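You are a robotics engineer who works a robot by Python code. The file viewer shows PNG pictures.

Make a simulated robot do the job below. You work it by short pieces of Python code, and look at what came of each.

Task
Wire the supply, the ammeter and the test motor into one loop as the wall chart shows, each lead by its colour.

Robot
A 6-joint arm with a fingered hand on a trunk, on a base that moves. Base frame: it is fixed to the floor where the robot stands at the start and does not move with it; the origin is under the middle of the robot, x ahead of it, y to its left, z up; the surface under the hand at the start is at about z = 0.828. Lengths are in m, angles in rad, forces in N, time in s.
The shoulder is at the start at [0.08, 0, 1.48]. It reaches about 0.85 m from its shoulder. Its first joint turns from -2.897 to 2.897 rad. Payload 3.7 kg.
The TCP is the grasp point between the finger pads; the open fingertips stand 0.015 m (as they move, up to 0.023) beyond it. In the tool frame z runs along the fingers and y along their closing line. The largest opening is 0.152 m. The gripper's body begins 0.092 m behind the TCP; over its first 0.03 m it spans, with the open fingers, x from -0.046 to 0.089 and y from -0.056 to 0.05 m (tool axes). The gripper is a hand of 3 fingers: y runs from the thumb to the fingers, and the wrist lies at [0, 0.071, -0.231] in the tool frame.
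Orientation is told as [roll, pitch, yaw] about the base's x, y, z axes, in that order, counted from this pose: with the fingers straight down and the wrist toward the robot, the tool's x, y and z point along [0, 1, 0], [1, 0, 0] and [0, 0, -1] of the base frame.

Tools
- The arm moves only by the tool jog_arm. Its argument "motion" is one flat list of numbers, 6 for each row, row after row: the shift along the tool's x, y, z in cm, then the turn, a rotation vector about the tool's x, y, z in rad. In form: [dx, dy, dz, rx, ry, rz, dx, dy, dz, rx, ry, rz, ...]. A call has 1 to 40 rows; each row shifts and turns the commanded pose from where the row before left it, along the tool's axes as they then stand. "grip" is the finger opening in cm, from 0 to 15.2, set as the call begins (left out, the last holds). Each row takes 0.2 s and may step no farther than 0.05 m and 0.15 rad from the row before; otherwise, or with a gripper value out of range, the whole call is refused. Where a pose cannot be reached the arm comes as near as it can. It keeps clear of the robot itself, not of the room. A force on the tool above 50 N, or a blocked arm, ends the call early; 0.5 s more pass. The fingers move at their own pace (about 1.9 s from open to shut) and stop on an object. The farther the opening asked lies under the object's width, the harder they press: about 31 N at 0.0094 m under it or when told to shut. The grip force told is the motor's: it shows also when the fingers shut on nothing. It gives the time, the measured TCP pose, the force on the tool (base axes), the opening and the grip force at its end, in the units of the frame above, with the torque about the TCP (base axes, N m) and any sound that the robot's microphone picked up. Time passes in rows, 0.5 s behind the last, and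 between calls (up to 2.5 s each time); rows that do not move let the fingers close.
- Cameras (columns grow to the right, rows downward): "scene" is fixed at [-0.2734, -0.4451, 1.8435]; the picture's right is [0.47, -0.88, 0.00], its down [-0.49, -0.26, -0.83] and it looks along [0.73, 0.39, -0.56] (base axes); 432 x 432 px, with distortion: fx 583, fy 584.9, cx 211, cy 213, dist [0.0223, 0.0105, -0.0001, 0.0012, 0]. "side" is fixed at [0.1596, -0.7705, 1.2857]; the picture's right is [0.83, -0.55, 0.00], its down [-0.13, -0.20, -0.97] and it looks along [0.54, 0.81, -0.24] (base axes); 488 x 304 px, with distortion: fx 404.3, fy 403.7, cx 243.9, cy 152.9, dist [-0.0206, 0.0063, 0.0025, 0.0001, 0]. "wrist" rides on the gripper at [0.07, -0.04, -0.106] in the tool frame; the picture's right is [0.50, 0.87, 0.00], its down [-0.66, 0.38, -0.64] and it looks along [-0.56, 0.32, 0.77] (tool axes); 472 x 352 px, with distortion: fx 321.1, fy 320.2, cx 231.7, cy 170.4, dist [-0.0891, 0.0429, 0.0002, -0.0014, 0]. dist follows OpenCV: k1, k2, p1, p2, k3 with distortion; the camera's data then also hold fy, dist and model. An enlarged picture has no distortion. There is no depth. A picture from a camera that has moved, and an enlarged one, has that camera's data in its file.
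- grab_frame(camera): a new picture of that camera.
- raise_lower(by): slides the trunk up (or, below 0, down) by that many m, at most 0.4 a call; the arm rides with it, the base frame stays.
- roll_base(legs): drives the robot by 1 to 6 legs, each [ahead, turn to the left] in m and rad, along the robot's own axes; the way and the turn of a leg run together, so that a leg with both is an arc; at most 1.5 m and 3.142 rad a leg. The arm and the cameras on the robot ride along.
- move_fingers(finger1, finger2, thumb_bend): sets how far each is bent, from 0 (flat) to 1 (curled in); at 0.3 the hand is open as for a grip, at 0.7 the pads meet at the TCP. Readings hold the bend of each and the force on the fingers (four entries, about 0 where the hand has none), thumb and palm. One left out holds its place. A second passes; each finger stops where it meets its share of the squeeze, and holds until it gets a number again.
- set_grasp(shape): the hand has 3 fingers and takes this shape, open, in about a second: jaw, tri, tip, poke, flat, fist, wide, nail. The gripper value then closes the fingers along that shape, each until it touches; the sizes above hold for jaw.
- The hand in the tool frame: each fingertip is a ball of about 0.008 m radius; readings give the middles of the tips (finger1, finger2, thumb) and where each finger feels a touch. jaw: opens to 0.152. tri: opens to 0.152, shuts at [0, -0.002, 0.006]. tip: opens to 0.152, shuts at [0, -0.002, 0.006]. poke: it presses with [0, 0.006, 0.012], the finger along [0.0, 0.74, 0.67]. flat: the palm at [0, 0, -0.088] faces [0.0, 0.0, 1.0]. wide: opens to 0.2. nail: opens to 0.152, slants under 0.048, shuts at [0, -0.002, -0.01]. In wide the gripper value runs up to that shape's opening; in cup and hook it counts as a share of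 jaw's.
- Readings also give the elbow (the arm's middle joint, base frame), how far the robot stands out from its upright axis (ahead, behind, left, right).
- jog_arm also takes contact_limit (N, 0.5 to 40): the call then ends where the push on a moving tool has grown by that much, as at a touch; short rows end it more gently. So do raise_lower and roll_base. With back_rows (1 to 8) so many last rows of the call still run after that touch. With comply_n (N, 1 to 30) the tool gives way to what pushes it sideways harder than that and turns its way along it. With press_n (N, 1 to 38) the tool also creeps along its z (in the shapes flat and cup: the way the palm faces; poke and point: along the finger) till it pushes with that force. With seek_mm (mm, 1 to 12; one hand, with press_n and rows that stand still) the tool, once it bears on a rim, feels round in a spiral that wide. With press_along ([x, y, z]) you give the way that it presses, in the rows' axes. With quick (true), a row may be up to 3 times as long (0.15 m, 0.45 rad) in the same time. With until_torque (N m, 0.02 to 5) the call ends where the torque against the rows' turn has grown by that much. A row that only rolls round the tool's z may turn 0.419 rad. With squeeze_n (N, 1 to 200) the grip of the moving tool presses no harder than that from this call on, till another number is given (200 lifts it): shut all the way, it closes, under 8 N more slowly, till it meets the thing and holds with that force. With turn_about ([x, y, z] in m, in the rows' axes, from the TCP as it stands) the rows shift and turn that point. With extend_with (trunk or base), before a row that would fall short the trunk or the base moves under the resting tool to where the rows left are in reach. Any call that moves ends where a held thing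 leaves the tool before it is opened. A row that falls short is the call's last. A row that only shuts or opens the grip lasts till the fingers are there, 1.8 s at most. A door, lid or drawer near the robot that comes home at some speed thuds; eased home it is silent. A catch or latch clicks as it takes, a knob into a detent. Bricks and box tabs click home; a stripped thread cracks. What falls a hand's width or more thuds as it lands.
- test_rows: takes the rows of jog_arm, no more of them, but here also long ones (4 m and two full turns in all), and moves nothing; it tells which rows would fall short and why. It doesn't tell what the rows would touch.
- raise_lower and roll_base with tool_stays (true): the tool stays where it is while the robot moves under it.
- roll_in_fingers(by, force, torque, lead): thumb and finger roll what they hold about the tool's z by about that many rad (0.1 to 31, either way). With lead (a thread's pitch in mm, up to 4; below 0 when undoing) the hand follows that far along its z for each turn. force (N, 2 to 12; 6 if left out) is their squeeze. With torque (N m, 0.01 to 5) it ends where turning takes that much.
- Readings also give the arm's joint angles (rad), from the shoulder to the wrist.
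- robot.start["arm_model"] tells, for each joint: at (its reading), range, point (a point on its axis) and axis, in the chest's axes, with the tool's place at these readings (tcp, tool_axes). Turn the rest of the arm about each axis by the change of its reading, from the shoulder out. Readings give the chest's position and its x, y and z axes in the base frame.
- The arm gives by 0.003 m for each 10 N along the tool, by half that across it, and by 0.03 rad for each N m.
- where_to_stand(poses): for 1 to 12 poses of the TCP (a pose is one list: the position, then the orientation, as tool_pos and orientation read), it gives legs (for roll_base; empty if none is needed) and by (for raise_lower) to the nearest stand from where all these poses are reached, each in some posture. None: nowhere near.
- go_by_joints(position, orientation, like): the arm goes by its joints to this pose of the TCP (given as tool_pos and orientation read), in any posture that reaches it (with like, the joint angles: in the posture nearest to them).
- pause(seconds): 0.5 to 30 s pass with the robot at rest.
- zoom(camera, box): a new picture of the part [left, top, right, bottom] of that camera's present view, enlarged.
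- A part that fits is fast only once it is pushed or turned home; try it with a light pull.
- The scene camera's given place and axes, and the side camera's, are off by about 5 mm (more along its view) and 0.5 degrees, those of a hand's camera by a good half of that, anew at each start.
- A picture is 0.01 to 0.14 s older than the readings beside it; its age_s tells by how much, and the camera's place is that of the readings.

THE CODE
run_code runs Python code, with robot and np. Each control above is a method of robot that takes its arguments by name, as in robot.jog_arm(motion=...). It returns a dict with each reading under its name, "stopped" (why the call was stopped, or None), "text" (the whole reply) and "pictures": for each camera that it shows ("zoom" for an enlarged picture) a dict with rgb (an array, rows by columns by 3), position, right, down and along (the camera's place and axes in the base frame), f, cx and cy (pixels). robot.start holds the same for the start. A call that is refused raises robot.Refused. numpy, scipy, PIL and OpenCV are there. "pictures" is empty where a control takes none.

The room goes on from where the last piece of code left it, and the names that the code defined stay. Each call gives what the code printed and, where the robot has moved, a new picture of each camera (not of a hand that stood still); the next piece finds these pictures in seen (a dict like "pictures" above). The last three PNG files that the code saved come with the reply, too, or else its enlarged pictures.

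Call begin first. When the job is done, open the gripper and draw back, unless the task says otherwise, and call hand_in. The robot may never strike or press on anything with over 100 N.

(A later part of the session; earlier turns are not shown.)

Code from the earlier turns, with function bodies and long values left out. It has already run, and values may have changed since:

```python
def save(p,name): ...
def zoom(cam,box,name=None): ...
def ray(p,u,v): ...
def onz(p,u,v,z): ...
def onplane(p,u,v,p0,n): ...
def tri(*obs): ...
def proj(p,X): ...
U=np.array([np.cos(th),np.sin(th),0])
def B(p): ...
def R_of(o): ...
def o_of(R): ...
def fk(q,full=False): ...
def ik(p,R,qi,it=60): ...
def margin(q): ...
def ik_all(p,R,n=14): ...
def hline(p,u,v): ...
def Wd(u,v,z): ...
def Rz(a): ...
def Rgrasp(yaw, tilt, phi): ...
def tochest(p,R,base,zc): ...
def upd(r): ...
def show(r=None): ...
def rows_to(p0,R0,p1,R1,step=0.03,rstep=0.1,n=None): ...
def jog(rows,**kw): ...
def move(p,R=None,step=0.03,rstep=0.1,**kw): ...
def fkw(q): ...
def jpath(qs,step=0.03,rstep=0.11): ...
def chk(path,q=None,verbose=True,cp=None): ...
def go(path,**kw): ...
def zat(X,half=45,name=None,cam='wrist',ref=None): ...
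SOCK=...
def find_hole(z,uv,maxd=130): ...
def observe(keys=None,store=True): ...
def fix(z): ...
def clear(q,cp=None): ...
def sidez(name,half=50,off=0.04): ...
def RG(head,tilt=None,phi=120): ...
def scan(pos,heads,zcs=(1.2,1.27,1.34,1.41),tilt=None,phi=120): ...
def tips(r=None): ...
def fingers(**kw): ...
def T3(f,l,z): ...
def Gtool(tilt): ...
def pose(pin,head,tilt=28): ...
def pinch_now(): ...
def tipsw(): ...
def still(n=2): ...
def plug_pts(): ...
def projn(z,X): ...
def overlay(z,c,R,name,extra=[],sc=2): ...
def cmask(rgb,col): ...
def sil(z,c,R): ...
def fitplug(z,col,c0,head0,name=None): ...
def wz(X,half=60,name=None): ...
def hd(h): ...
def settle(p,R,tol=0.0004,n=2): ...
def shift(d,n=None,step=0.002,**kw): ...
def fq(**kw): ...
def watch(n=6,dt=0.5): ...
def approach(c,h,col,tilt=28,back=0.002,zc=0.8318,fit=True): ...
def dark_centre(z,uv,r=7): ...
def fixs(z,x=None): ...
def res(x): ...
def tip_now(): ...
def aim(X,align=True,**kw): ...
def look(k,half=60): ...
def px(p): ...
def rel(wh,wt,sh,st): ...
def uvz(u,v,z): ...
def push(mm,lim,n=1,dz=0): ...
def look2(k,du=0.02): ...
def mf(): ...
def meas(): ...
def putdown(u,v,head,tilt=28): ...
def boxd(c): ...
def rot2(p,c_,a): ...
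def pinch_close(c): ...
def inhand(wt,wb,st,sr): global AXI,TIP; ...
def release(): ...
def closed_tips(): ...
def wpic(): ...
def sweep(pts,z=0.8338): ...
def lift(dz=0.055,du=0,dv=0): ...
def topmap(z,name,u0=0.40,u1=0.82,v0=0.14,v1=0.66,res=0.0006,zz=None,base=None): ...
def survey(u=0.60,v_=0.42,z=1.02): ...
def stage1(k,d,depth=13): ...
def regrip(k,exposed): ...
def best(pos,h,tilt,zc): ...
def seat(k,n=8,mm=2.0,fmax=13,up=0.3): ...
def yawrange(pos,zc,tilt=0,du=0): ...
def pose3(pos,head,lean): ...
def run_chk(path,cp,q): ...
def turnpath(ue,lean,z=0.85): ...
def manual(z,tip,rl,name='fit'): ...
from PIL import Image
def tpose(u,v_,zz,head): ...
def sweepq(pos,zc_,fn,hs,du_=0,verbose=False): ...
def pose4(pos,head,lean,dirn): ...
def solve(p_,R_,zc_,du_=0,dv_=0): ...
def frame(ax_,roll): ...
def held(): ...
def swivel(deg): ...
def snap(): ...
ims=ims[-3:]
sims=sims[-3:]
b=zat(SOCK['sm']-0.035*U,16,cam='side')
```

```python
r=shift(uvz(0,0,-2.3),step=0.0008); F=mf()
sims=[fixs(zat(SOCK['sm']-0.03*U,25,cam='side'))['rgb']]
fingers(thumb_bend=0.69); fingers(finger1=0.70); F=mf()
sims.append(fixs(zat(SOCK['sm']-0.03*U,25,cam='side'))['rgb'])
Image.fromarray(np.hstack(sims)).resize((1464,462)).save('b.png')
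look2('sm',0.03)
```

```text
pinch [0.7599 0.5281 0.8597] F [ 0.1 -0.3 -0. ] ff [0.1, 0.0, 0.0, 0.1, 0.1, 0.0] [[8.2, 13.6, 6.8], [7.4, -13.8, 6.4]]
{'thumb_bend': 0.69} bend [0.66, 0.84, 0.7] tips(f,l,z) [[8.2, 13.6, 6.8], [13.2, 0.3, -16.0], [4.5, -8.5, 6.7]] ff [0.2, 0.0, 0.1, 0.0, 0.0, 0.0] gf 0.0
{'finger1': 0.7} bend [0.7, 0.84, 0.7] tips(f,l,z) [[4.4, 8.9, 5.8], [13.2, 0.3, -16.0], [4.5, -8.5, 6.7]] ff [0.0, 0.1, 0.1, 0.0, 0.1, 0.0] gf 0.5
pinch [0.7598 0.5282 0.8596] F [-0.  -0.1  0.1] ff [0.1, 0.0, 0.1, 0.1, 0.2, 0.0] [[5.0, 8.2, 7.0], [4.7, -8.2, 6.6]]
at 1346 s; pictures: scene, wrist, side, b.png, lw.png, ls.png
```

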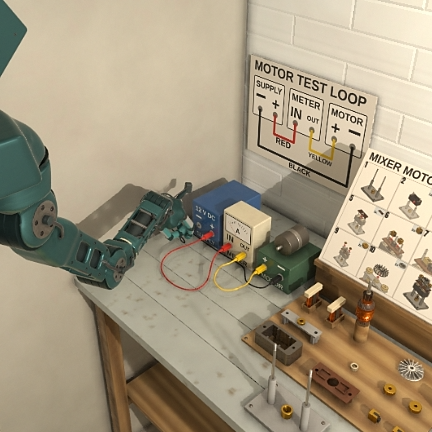

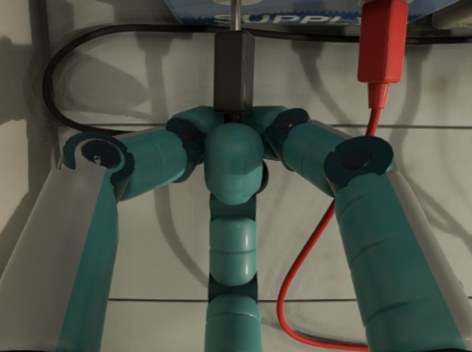

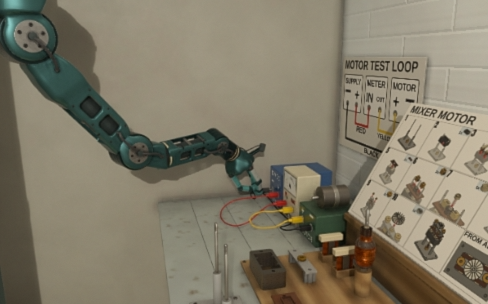

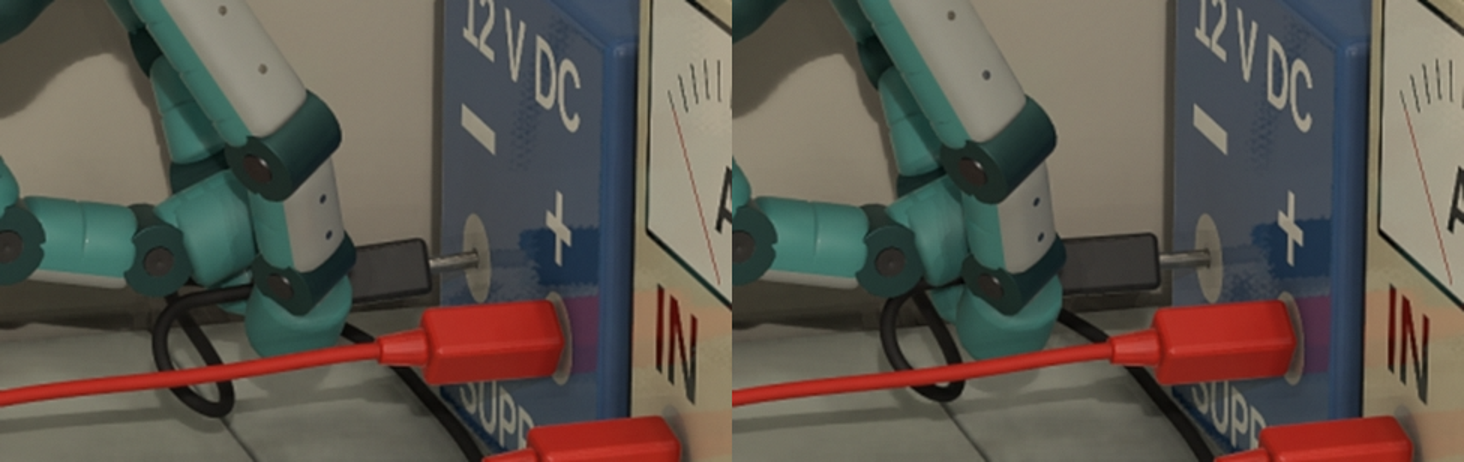

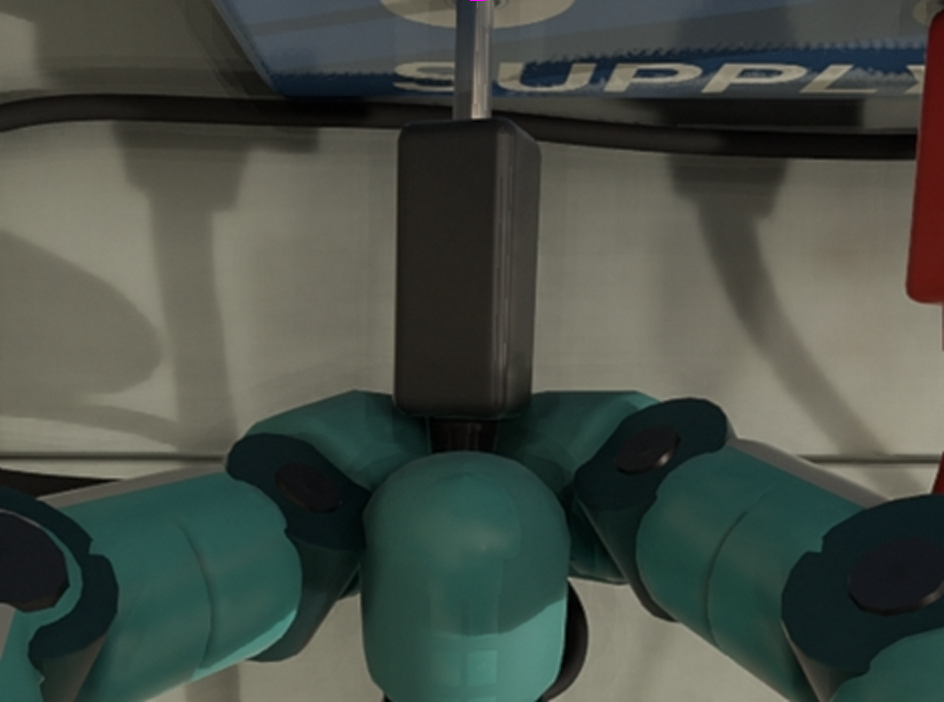

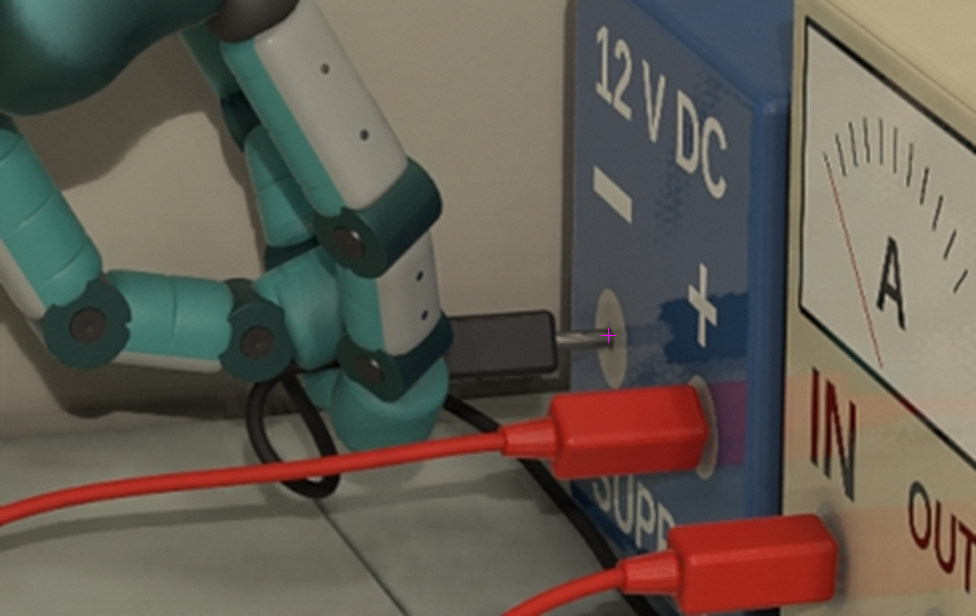

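```python
ims=[];sims=[]
for i in range(4):
    r=shift(uvz(1.8,0,0),step=0.0007,contact_limit=4); F=mf()
    if F[0]<-2.6: break
snap()
fingers(finger1=0.625,thumb_bend=0.625); F=mf(); snap()
g=Wd(0.776,0.5275,0.8645)
for tgt in [g,g]:
    r=move(*pose(tgt,0),step=0.0015,rstep=0.02,contact_limit=2)
print(B(pinch_now())); F=mf()
fingers(finger1=0.625,thumb_bend=0.65); snap()
Image.fromarray(np.hstack(ims)).save('seq.png'); look2('sm',0.02)
```

```text
pinch [0.7616 0.5274 0.8597] F [-0.8 -0.1 -0. ] ff [0.6, 0.0, 0.0, 0.1, 0.4, 0.0] [[3.8, 6.8, 6.3], [4.7, -8.2, 6.6]]
pinch [0.7628 0.5284 0.8613] F [-2.3 -0.1 -0.3] ff [1.8, 0.1, 0.0, 0.0, 0.2, 0.0] [[3.4, 6.3, 5.6], [4.4, -8.7, 7.1]]
pinch [0.7643 0.5282 0.8599] F [-2.8 -0.1 -0.3] ff [5.1, 0.1, 0.0, 0.1, 0.0, 0.0] [[6.6, 9.9, 5.3], [4.2, -5.7, 5.3]]
{'finger1': 0.625, 'thumb_bend': 0.625} bend [0.62, 0.84, 0.62] tips(f,l,z) [[11.8, 21.2, 6.0], [12.9, -0.2, -15.5], [12.3, -19.9, 6.4]] ff [0.0, 0.0, 0.0, 0.0, 0.0, 0.0] gf 0.1
pinch [0.7655 0.5293 0.8596] F [-0.1  0.1  0.1] ff [0.0, 0.0, 0.0, 0.0, 0.1, 0.0] [[11.8, 21.2, 6.0], [12.9, -21.7, 7.3]]
[0.7759 0.5282 0.864 ]
pinch [0.7758 0.528  0.8641] F [-0.  -0.1 -0. ] ff [0.0, 0.0, 0.0, 0.1, 0.0, 0.0] [[11.8, 21.2, 6.0], [12.9, -21.7, 7.3]]
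{'finger1': 0.625, 'thumb_bend': 0.65} bend [0.62, 0.84, 0.65] tips(f,l,z) [[11.8, 21.2, 6.0], [12.9, -0.2, -15.5], [9.2, -15.8, 5.6]] ff [0.0, 0.0, 0.1, 0.1, 0.0, 0.1] gf 0.1
at 1359 s; pictures: scene, wrist, side, seq.png, lw.png, ls.png
```

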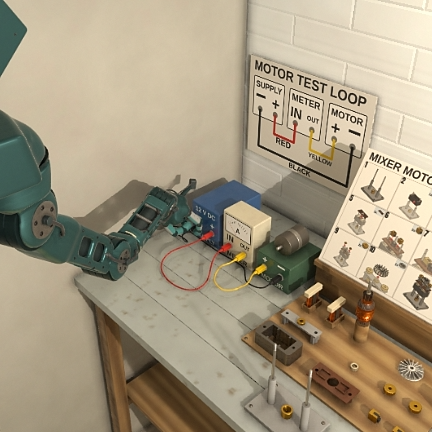

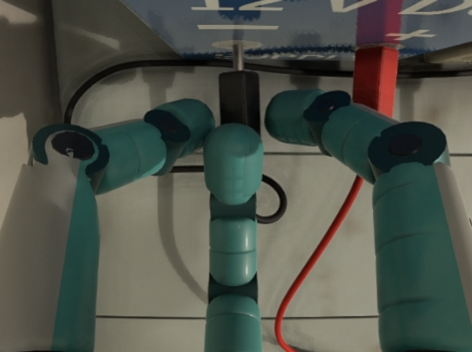

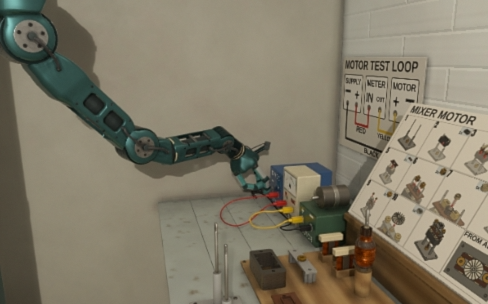

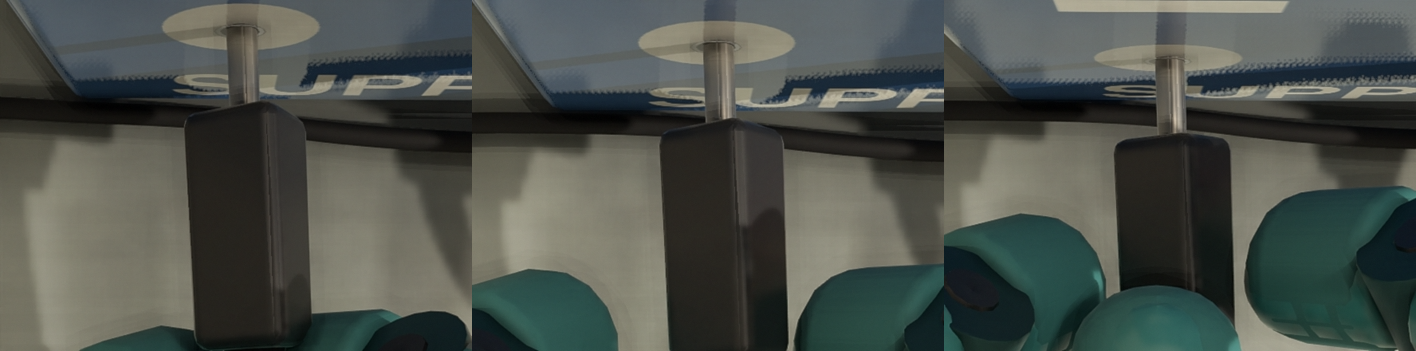

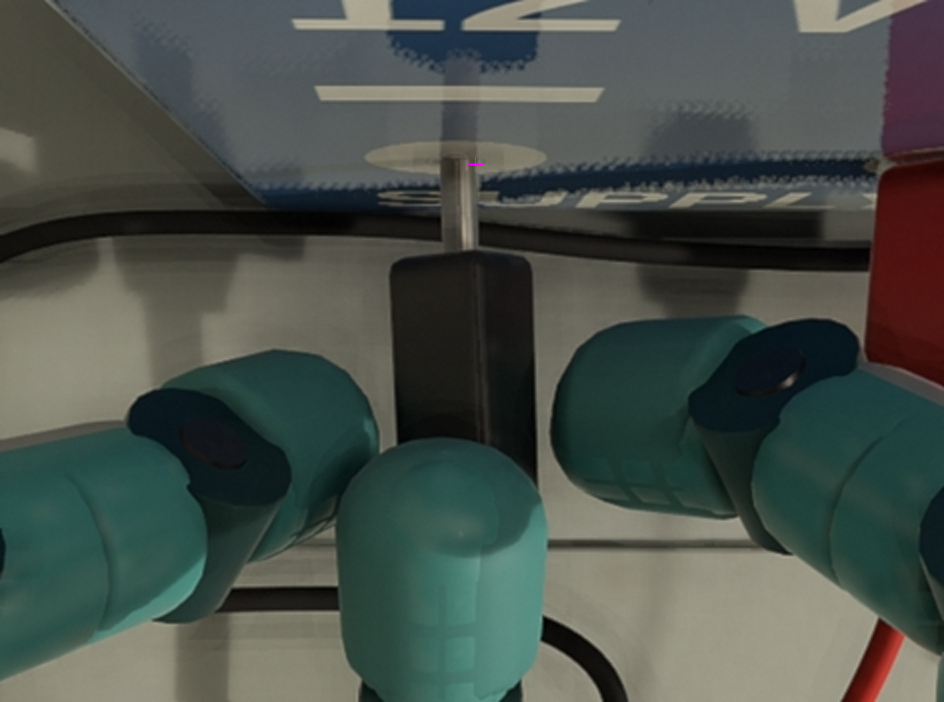

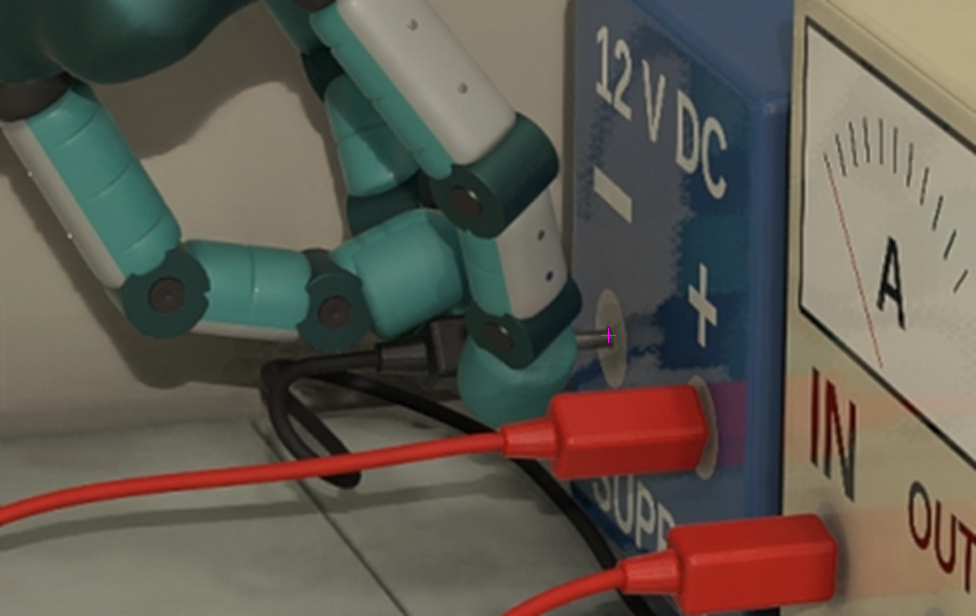

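```python
fingers(thumb_bend=0.63)
r=shift(uvz(-15.5,-1.5,1.3),step=0.0015,contact_limit=2); F=mf()
fingers(finger1=0.662,thumb_bend=0.662); F=mf()
look2('sm',0.03)
```

```text
{'thumb_bend': 0.63} bend [0.62, 0.84, 0.64] tips(f,l,z) [[11.8, 21.2, 6.0], [12.9, -0.2, -15.5], [11.0, -18.5, 6.7]] ff [0.1, 0.0, 0.0, 0.1, 0.0, 0.0] gf 0.1
pinch [0.7615 0.5278 0.8658] F [0.1 0.1 0.1] ff [0.0, 0.0, 0.0, 0.0, 0.1, 0.0] [[11.8, 21.2, 6.0], [11.0, -18.5, 6.7]]
{'finger1': 0.662, 'thumb_bend': 0.662} bend [0.66, 0.84, 0.66] tips(f,l,z) [[7.8, 13.3, 6.2], [12.9, -0.2, -15.5], [8.7, -13.6, 6.5]] ff [0.0, 0.0, 0.0, 0.0, 0.0, 0.0] gf 0.1
pinch [0.7615 0.5278 0.8658] F [-0.1  0.3 -0.2] ff [0.1, 0.0, 0.0, 0.1, 0.0, 0.1] [[7.8, 13.3, 6.2], [8.7, -13.6, 6.5]]
at 1365 s; pictures: scene, wrist, side, lw.png, ls.png
```

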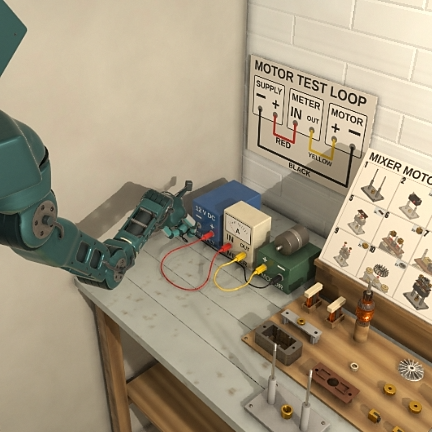

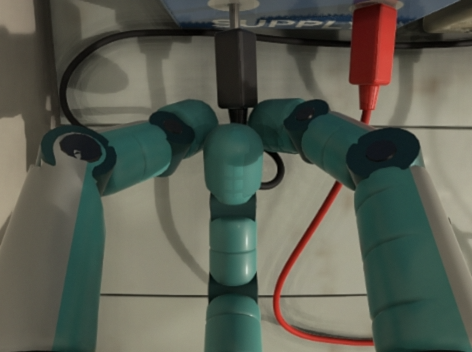

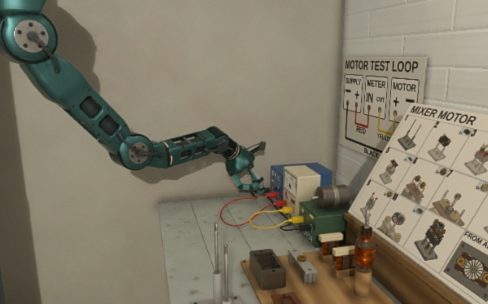

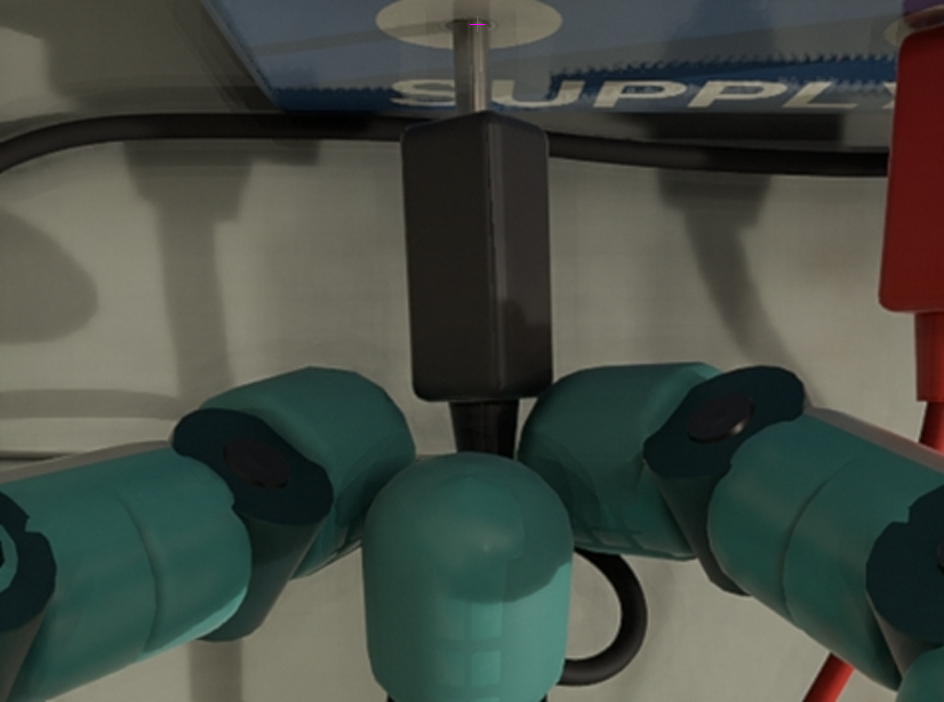

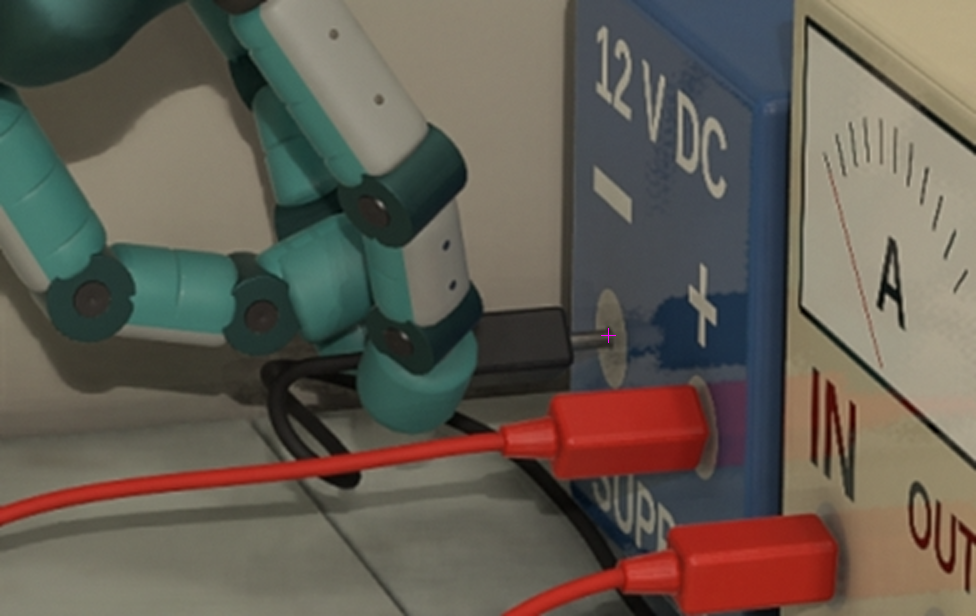

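```python
r=shift(uvz(0.5,-1.2,0),step=0.0006); F=mf()
fingers(thumb_bend=0.69); fingers(finger1=0.70); F=mf(); watch(1)
look2('sm',0.03)
```

```text
pinch [0.7607 0.5263 0.8654] F [ 0.1  0.1 -0.2] ff [0.1, 0.1, 0.1, 0.0, 0.0, 0.0] [[7.8, 13.3, 6.2], [8.7, -13.6, 6.5]]
{'thumb_bend': 0.69} bend [0.66, 0.84, 0.69] tips(f,l,z) [[7.8, 13.3, 6.2], [12.9, -0.2, -15.5], [5.0, -8.4, 5.8]] ff [0.0, 0.0, 0.0, 0.0, 0.1, 0.0] gf 0.3
{'finger1': 0.7} bend [0.69, 0.84, 0.68] tips(f,l,z) [[5.3, 7.9, 6.6], [12.9, -0.2, -15.5], [5.4, -10.0, 6.0]] ff [6.3, 0.0, 0.0, 0.0, 6.6, 0.0] gf 6.4
pinch [0.761  0.5262 0.8653] F [0.4 0.1 0.3] ff [6.2, 0.1, 0.0, 0.0, 6.4, 0.0] [[5.3, 7.9, 6.6], [5.4, -10.0, 6.0]]
1370.3 [0.69, 0.84, 0.68] [[5.3, 7.9, 6.6], [12.9, -0.2, -15.5], [5.4, -10.0, 6.0]] [6.3, 0.0, 0.0, 0.0, 6.3, 0.1] 6.3 [0.38, 0.06, -0.16]
at 1370 s; pictures: scene, wrist, side, lw.png, ls.png
```

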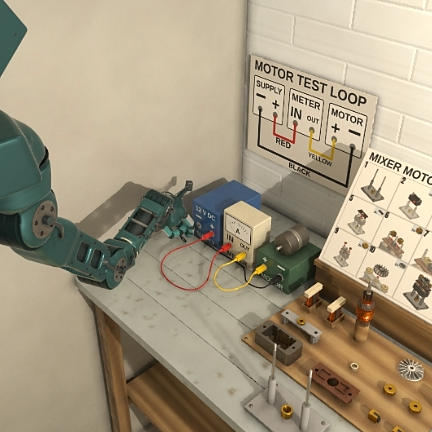

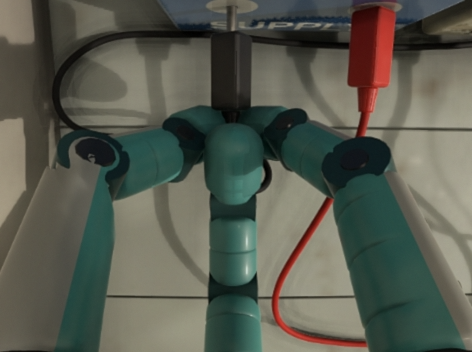

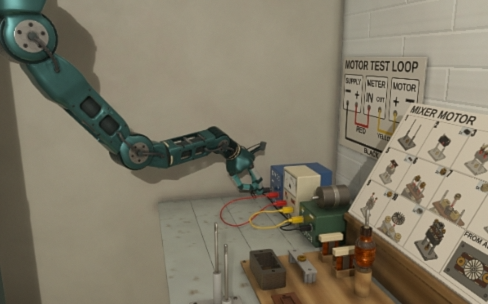

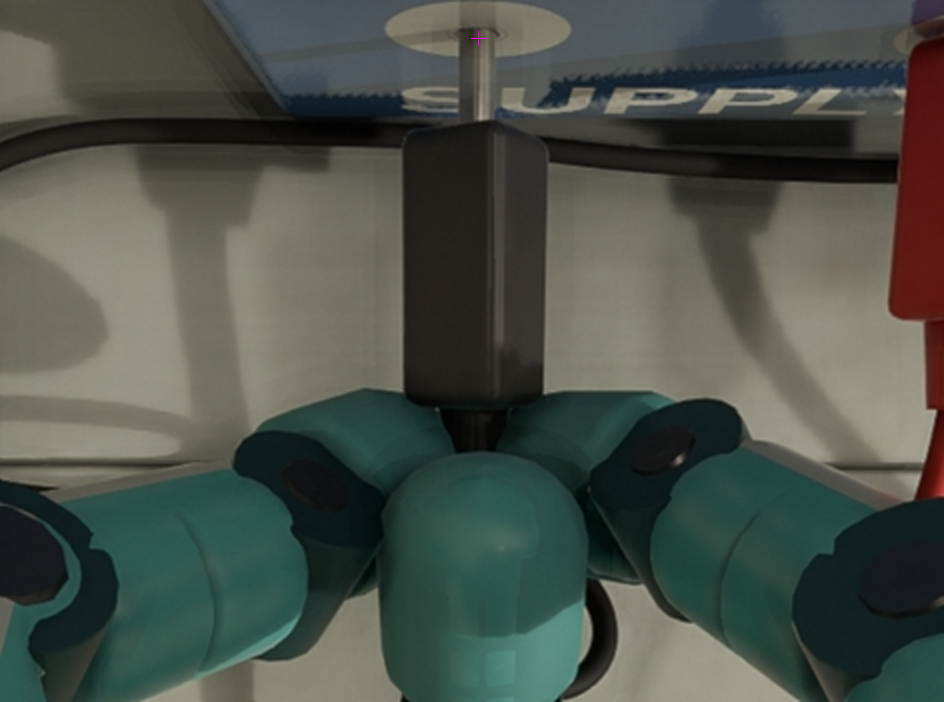

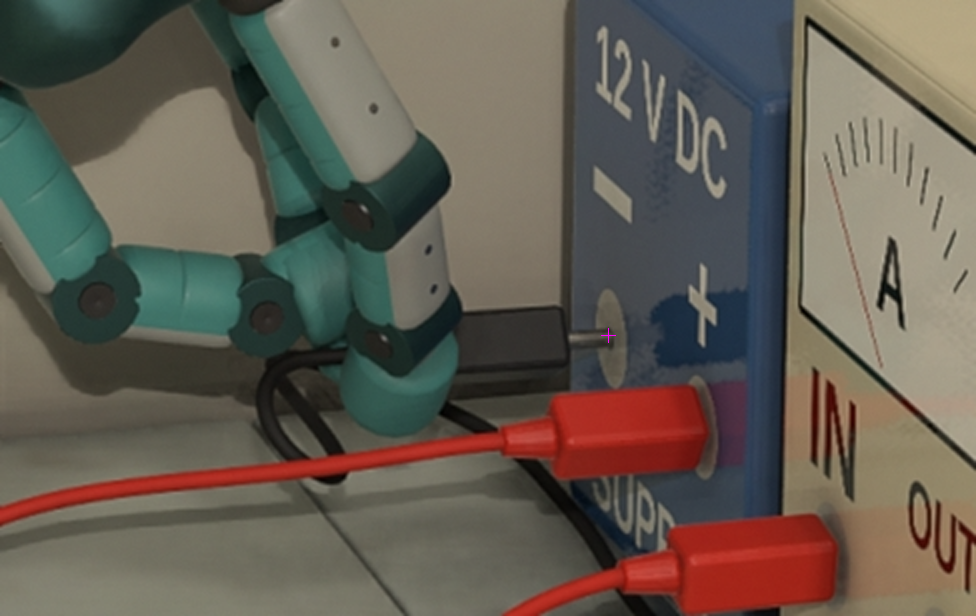

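```python
seat('sm',14,2.2,13,up=0.2)
```

```text
pinch [0.7609 0.5262 0.8653] F [ 0.4 -0.1  0.2] ff [6.3, 0.0, 0.0, 0.0, 6.3, 0.0] [[5.3, 7.9, 6.6], [5.4, -10.0, 6.0]]
pinch [0.7614 0.5264 0.867 ] F [-2.9  0.1  0.3] ff [2.9, 0.0, 0.0, 0.0, 2.5, 0.1] [[5.5, 8.8, 7.6], [5.5, -9.6, 6.9]]
pinch [0.7647 0.5264 0.8658] F [-2.8 -0.2 -0.2] ff [4.0, 0.1, 0.0, 0.0, 2.9, 0.0] [[4.7, 7.1, 5.5], [5.3, -8.6, 6.6]]
pinch [0.7657 0.5266 0.8671] F [-5.  -0.1 -0.2] ff [6.5, 0.1, 0.1, 0.0, 3.0, 0.0] [[3.3, 7.3, 5.7], [4.5, -8.2, 5.8]]
pinch [0.7676 0.527  0.8651] F [-7.  -0.9 -0. ] ff [8.0, 0.0, 0.0, 0.0, 2.0, 0.0] [[2.5, 6.4, 6.5], [5.0, -9.7, 6.8]]
pinch [0.7679 0.5263 0.8643] F [-9.7 -0.7 -0.6] ff [10.6, 0.0, 0.0, 0.0, 3.9, 0.0] [[2.5, 6.4, 6.5], [3.4, -6.8, 4.4]]
pinch [0.7682 0.5266 0.864 ] F [-12.1  -2.1  -1.5] ff [12.5, 0.1, 0.0, 0.1, 3.7, 0.1] [[2.5, 6.4, 6.5], [3.4, -6.8, 4.4]]
pinch [0.7696 0.5255 0.8638] F [-13.8  -0.    0. ] ff [14.0, 0.0, 0.0, 0.0, 3.4, 0.0] [[4.1, 5.5, 4.9], [4.3, -8.2, 3.8]]
at 1387 s; pictures: scene, wrist, side, seq.png, lw.png, ls.png
```

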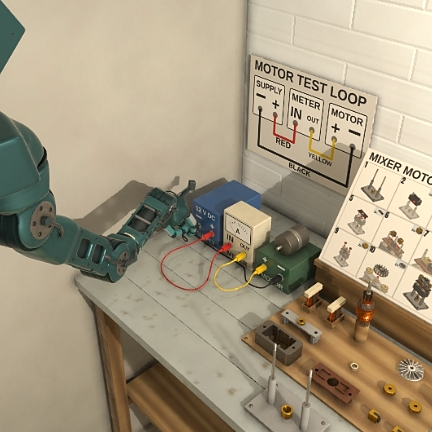

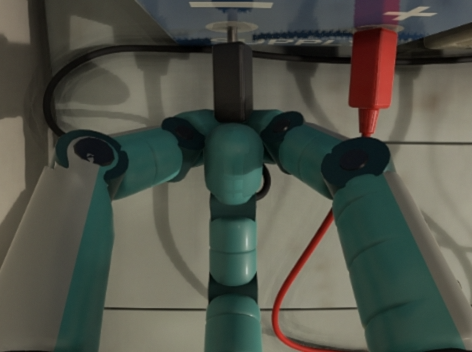

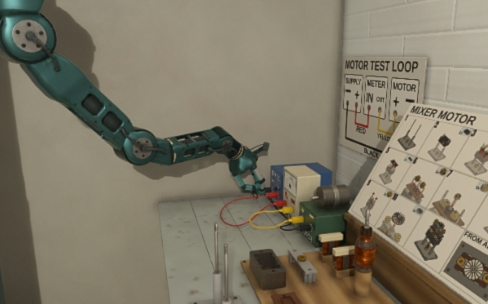

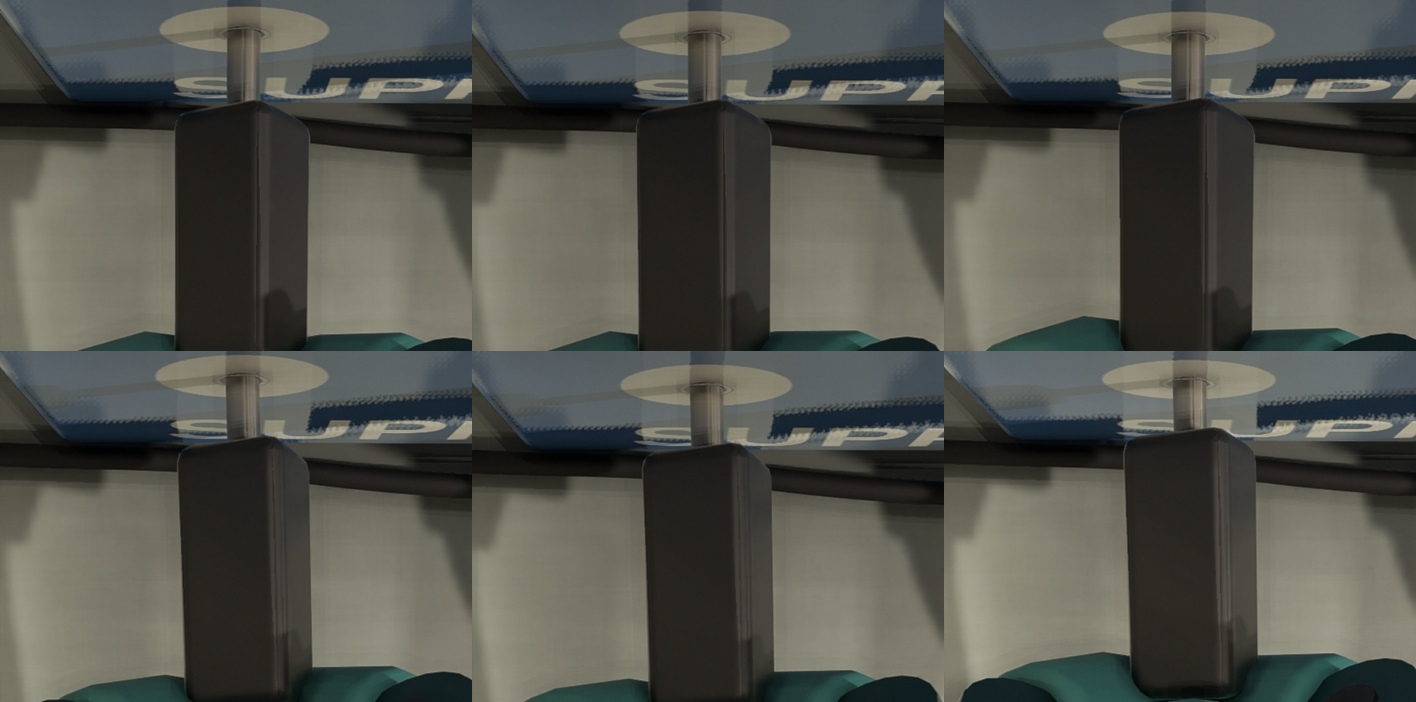

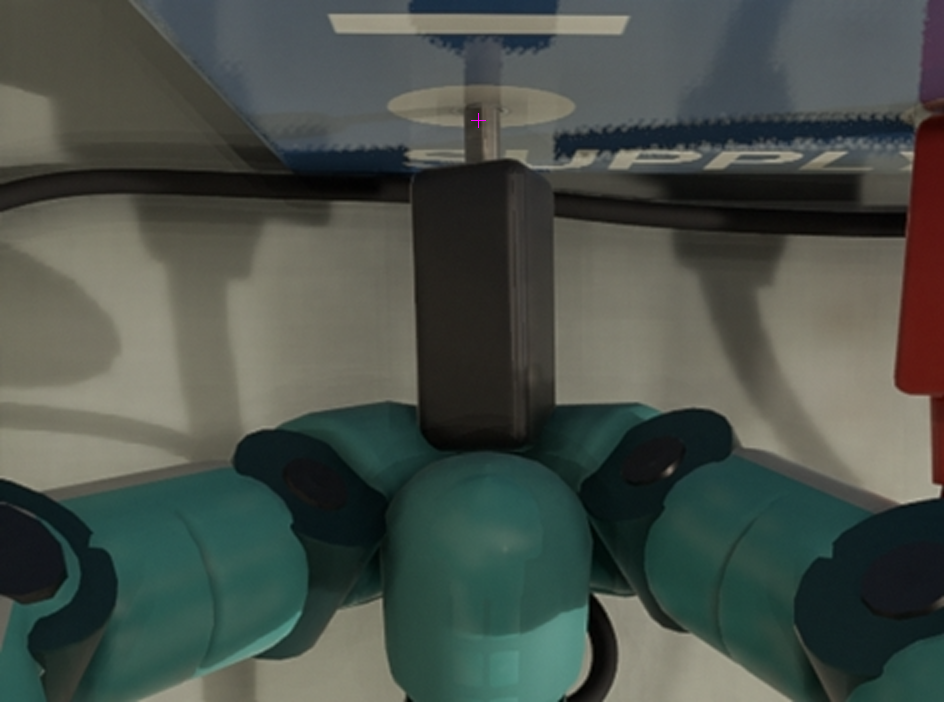

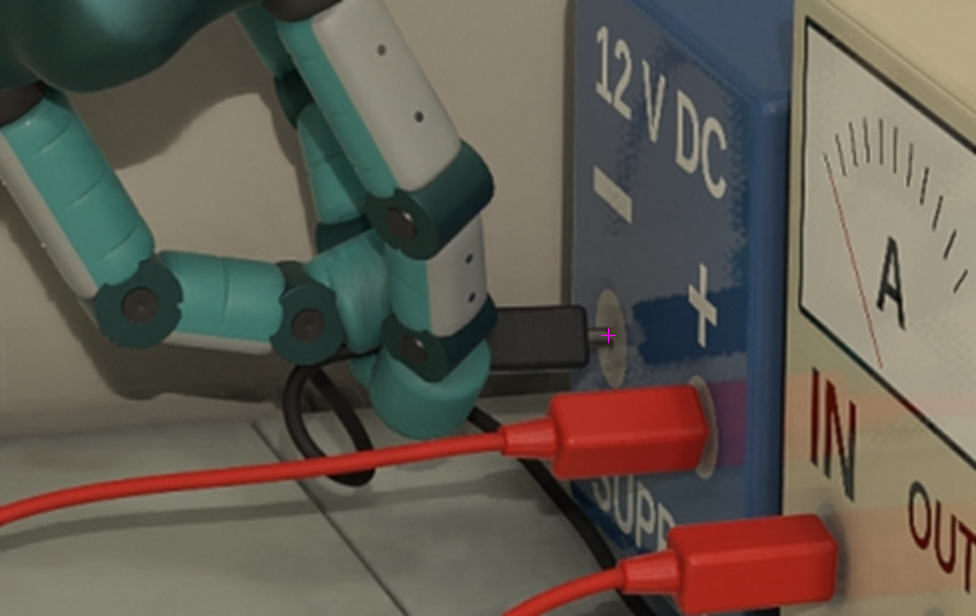

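```python
for i in range(10):
    r=shift(uvz(-2.0,0,0),step=0.001); F=mf()
    if F[0]>-2.0: break
fingers(finger1=0.645,thumb_bend=0.645); F=mf()
g=Wd(0.7645,0.5272,0.8678)
for tgt in [g,g]:
    r=move(*pose(tgt,0),step=0.001,rstep=0.02,contact_limit=2)
F=mf()
fingers(finger1=0.662,thumb_bend=0.662); F=mf()
look2('sm',0.03)
```

```text
pinch [0.7697 0.5272 0.8624] F [-9.7  0.4 -1.3] ff [11.0, 0.0, 0.0, 0.0, 4.0, 0.0] [[4.1, 7.0, 6.1], [3.4, -6.3, 3.2]]
pinch [0.7686 0.5272 0.864 ] F [-6.7  1.  -2.3] ff [9.1, 0.0, 0.2, 0.1, 2.9, 0.1] [[4.1, 7.0, 6.1], [3.5, -6.1, 2.9]]
pinch [0.7688 0.5287 0.8644] F [-4.7  1.4 -1.4] ff [8.9, 0.0, 0.0, 0.0, 7.5, 0.0] [[4.6, 6.5, 7.1], [2.5, -4.9, 1.8]]
pinch [0.7688 0.5285 0.8644] F [-0.4  2.7 -2.6] ff [6.2, 0.0, 0.1, 0.0, 7.0, 0.0] [[4.4, 6.6, 5.9], [2.5, -4.9, 1.8]]
{'finger1': 0.645, 'thumb_bend': 0.645} bend [0.64, 0.84, 0.64] tips(f,l,z) [[10.2, 18.1, 5.8], [14.0, 0.2, -16.2], [7.2, -12.8, 1.3]] ff [0.0, 0.0, 0.0, 0.0, 0.1, 0.0] gf 0.2
pinch [0.7676 0.5269 0.8673] F [-0.3  0.   0.1] ff [0.0, 0.1, 0.0, 0.0, 0.2, 0.0] [[10.2, 18.1, 5.8], [9.2, -15.7, 4.6]]
pinch [0.7632 0.5276 0.8685] F [ 0.2 -0.2  0.1] ff [0.0, 0.1, 0.0, 0.0, 0.1, 0.1] [[10.2, 18.1, 5.8], [9.0, -17.0, 5.8]]
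{'finger1': 0.662, 'thumb_bend': 0.662} bend [0.66, 0.84, 0.66] tips(f,l,z) [[8.7, 13.7, 6.2], [14.0, 0.2, -16.2], [8.1, -13.8, 6.8]] ff [0.2, 0.0, 0.1, 0.0, 0.0, 0.1] gf 0.1
pinch [0.7632 0.5276 0.8685] F [0.1 0.1 0.2] ff [0.1, 0.1, 0.0, 0.2, 0.1, 0.1] [[8.7, 13.7, 6.2], [8.1, -13.8, 6.8]]
at 1400 s; pictures: scene, wrist, side, lw.png, ls.png
```

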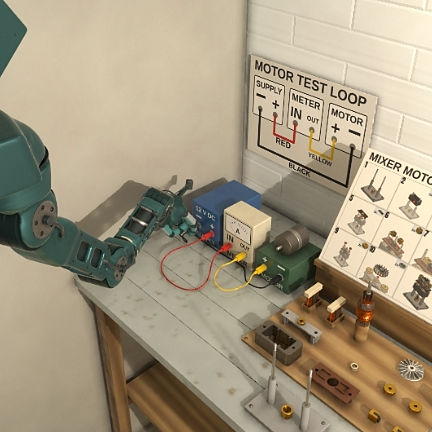

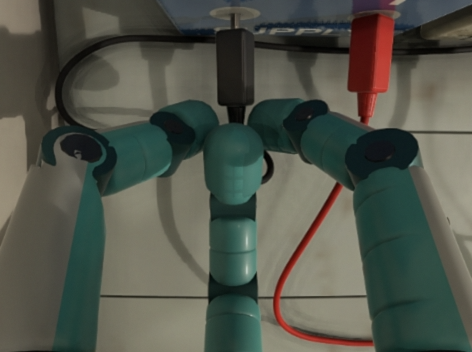

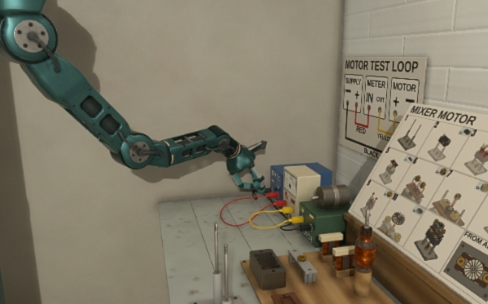

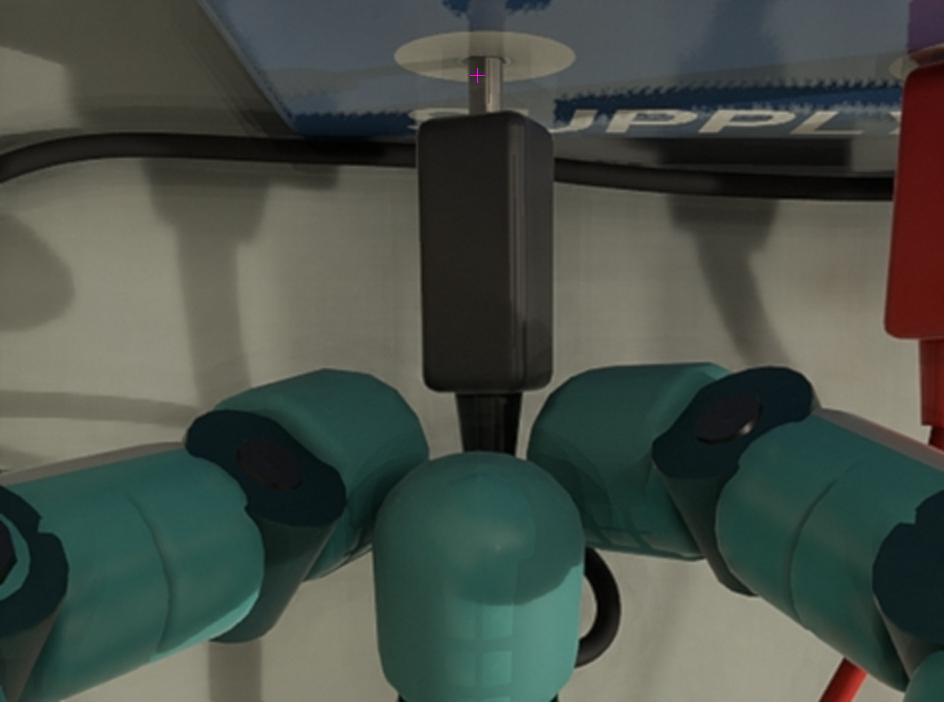

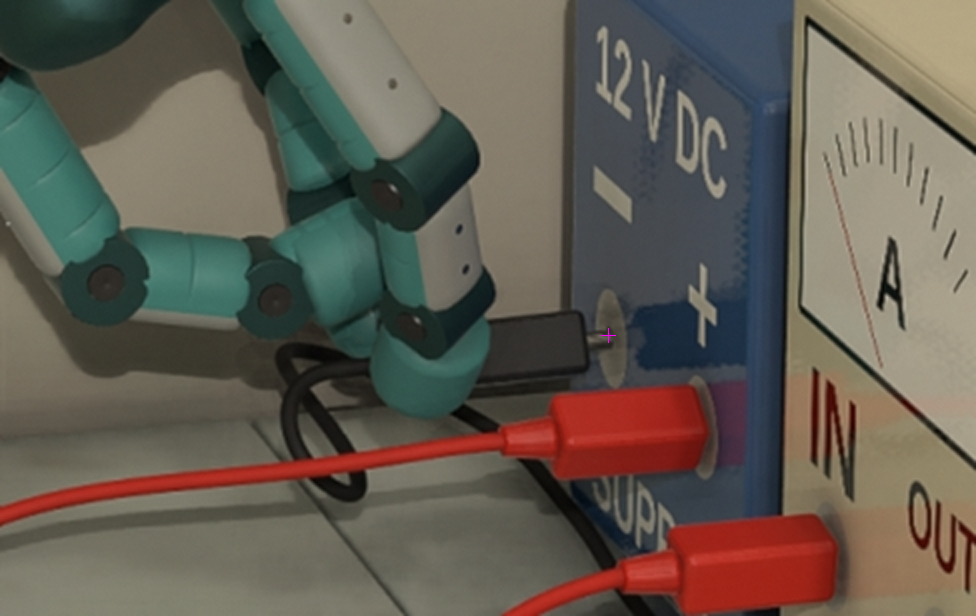

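```python
r=shift(uvz(1.5,-1.0,-3.5),step=0.0007,contact_limit=2); F=mf()
sims=[fixs(zat(SOCK['sm']-0.03*U,25,cam='side'))['rgb']]
Image.fromarray(sims[0]).save('b.png')
look2('sm',0.03)
```

```text
pinch [0.7641 0.5269 0.8659] F [ 0.3  0.1 -0. ] ff [0.1, 0.1, 0.0, 0.0, 0.1, 0.0] [[8.7, 13.7, 6.2], [8.1, -13.8, 6.8]]
at 1402 s; pictures: scene, wrist, side, b.png, lw.png, ls.png
```

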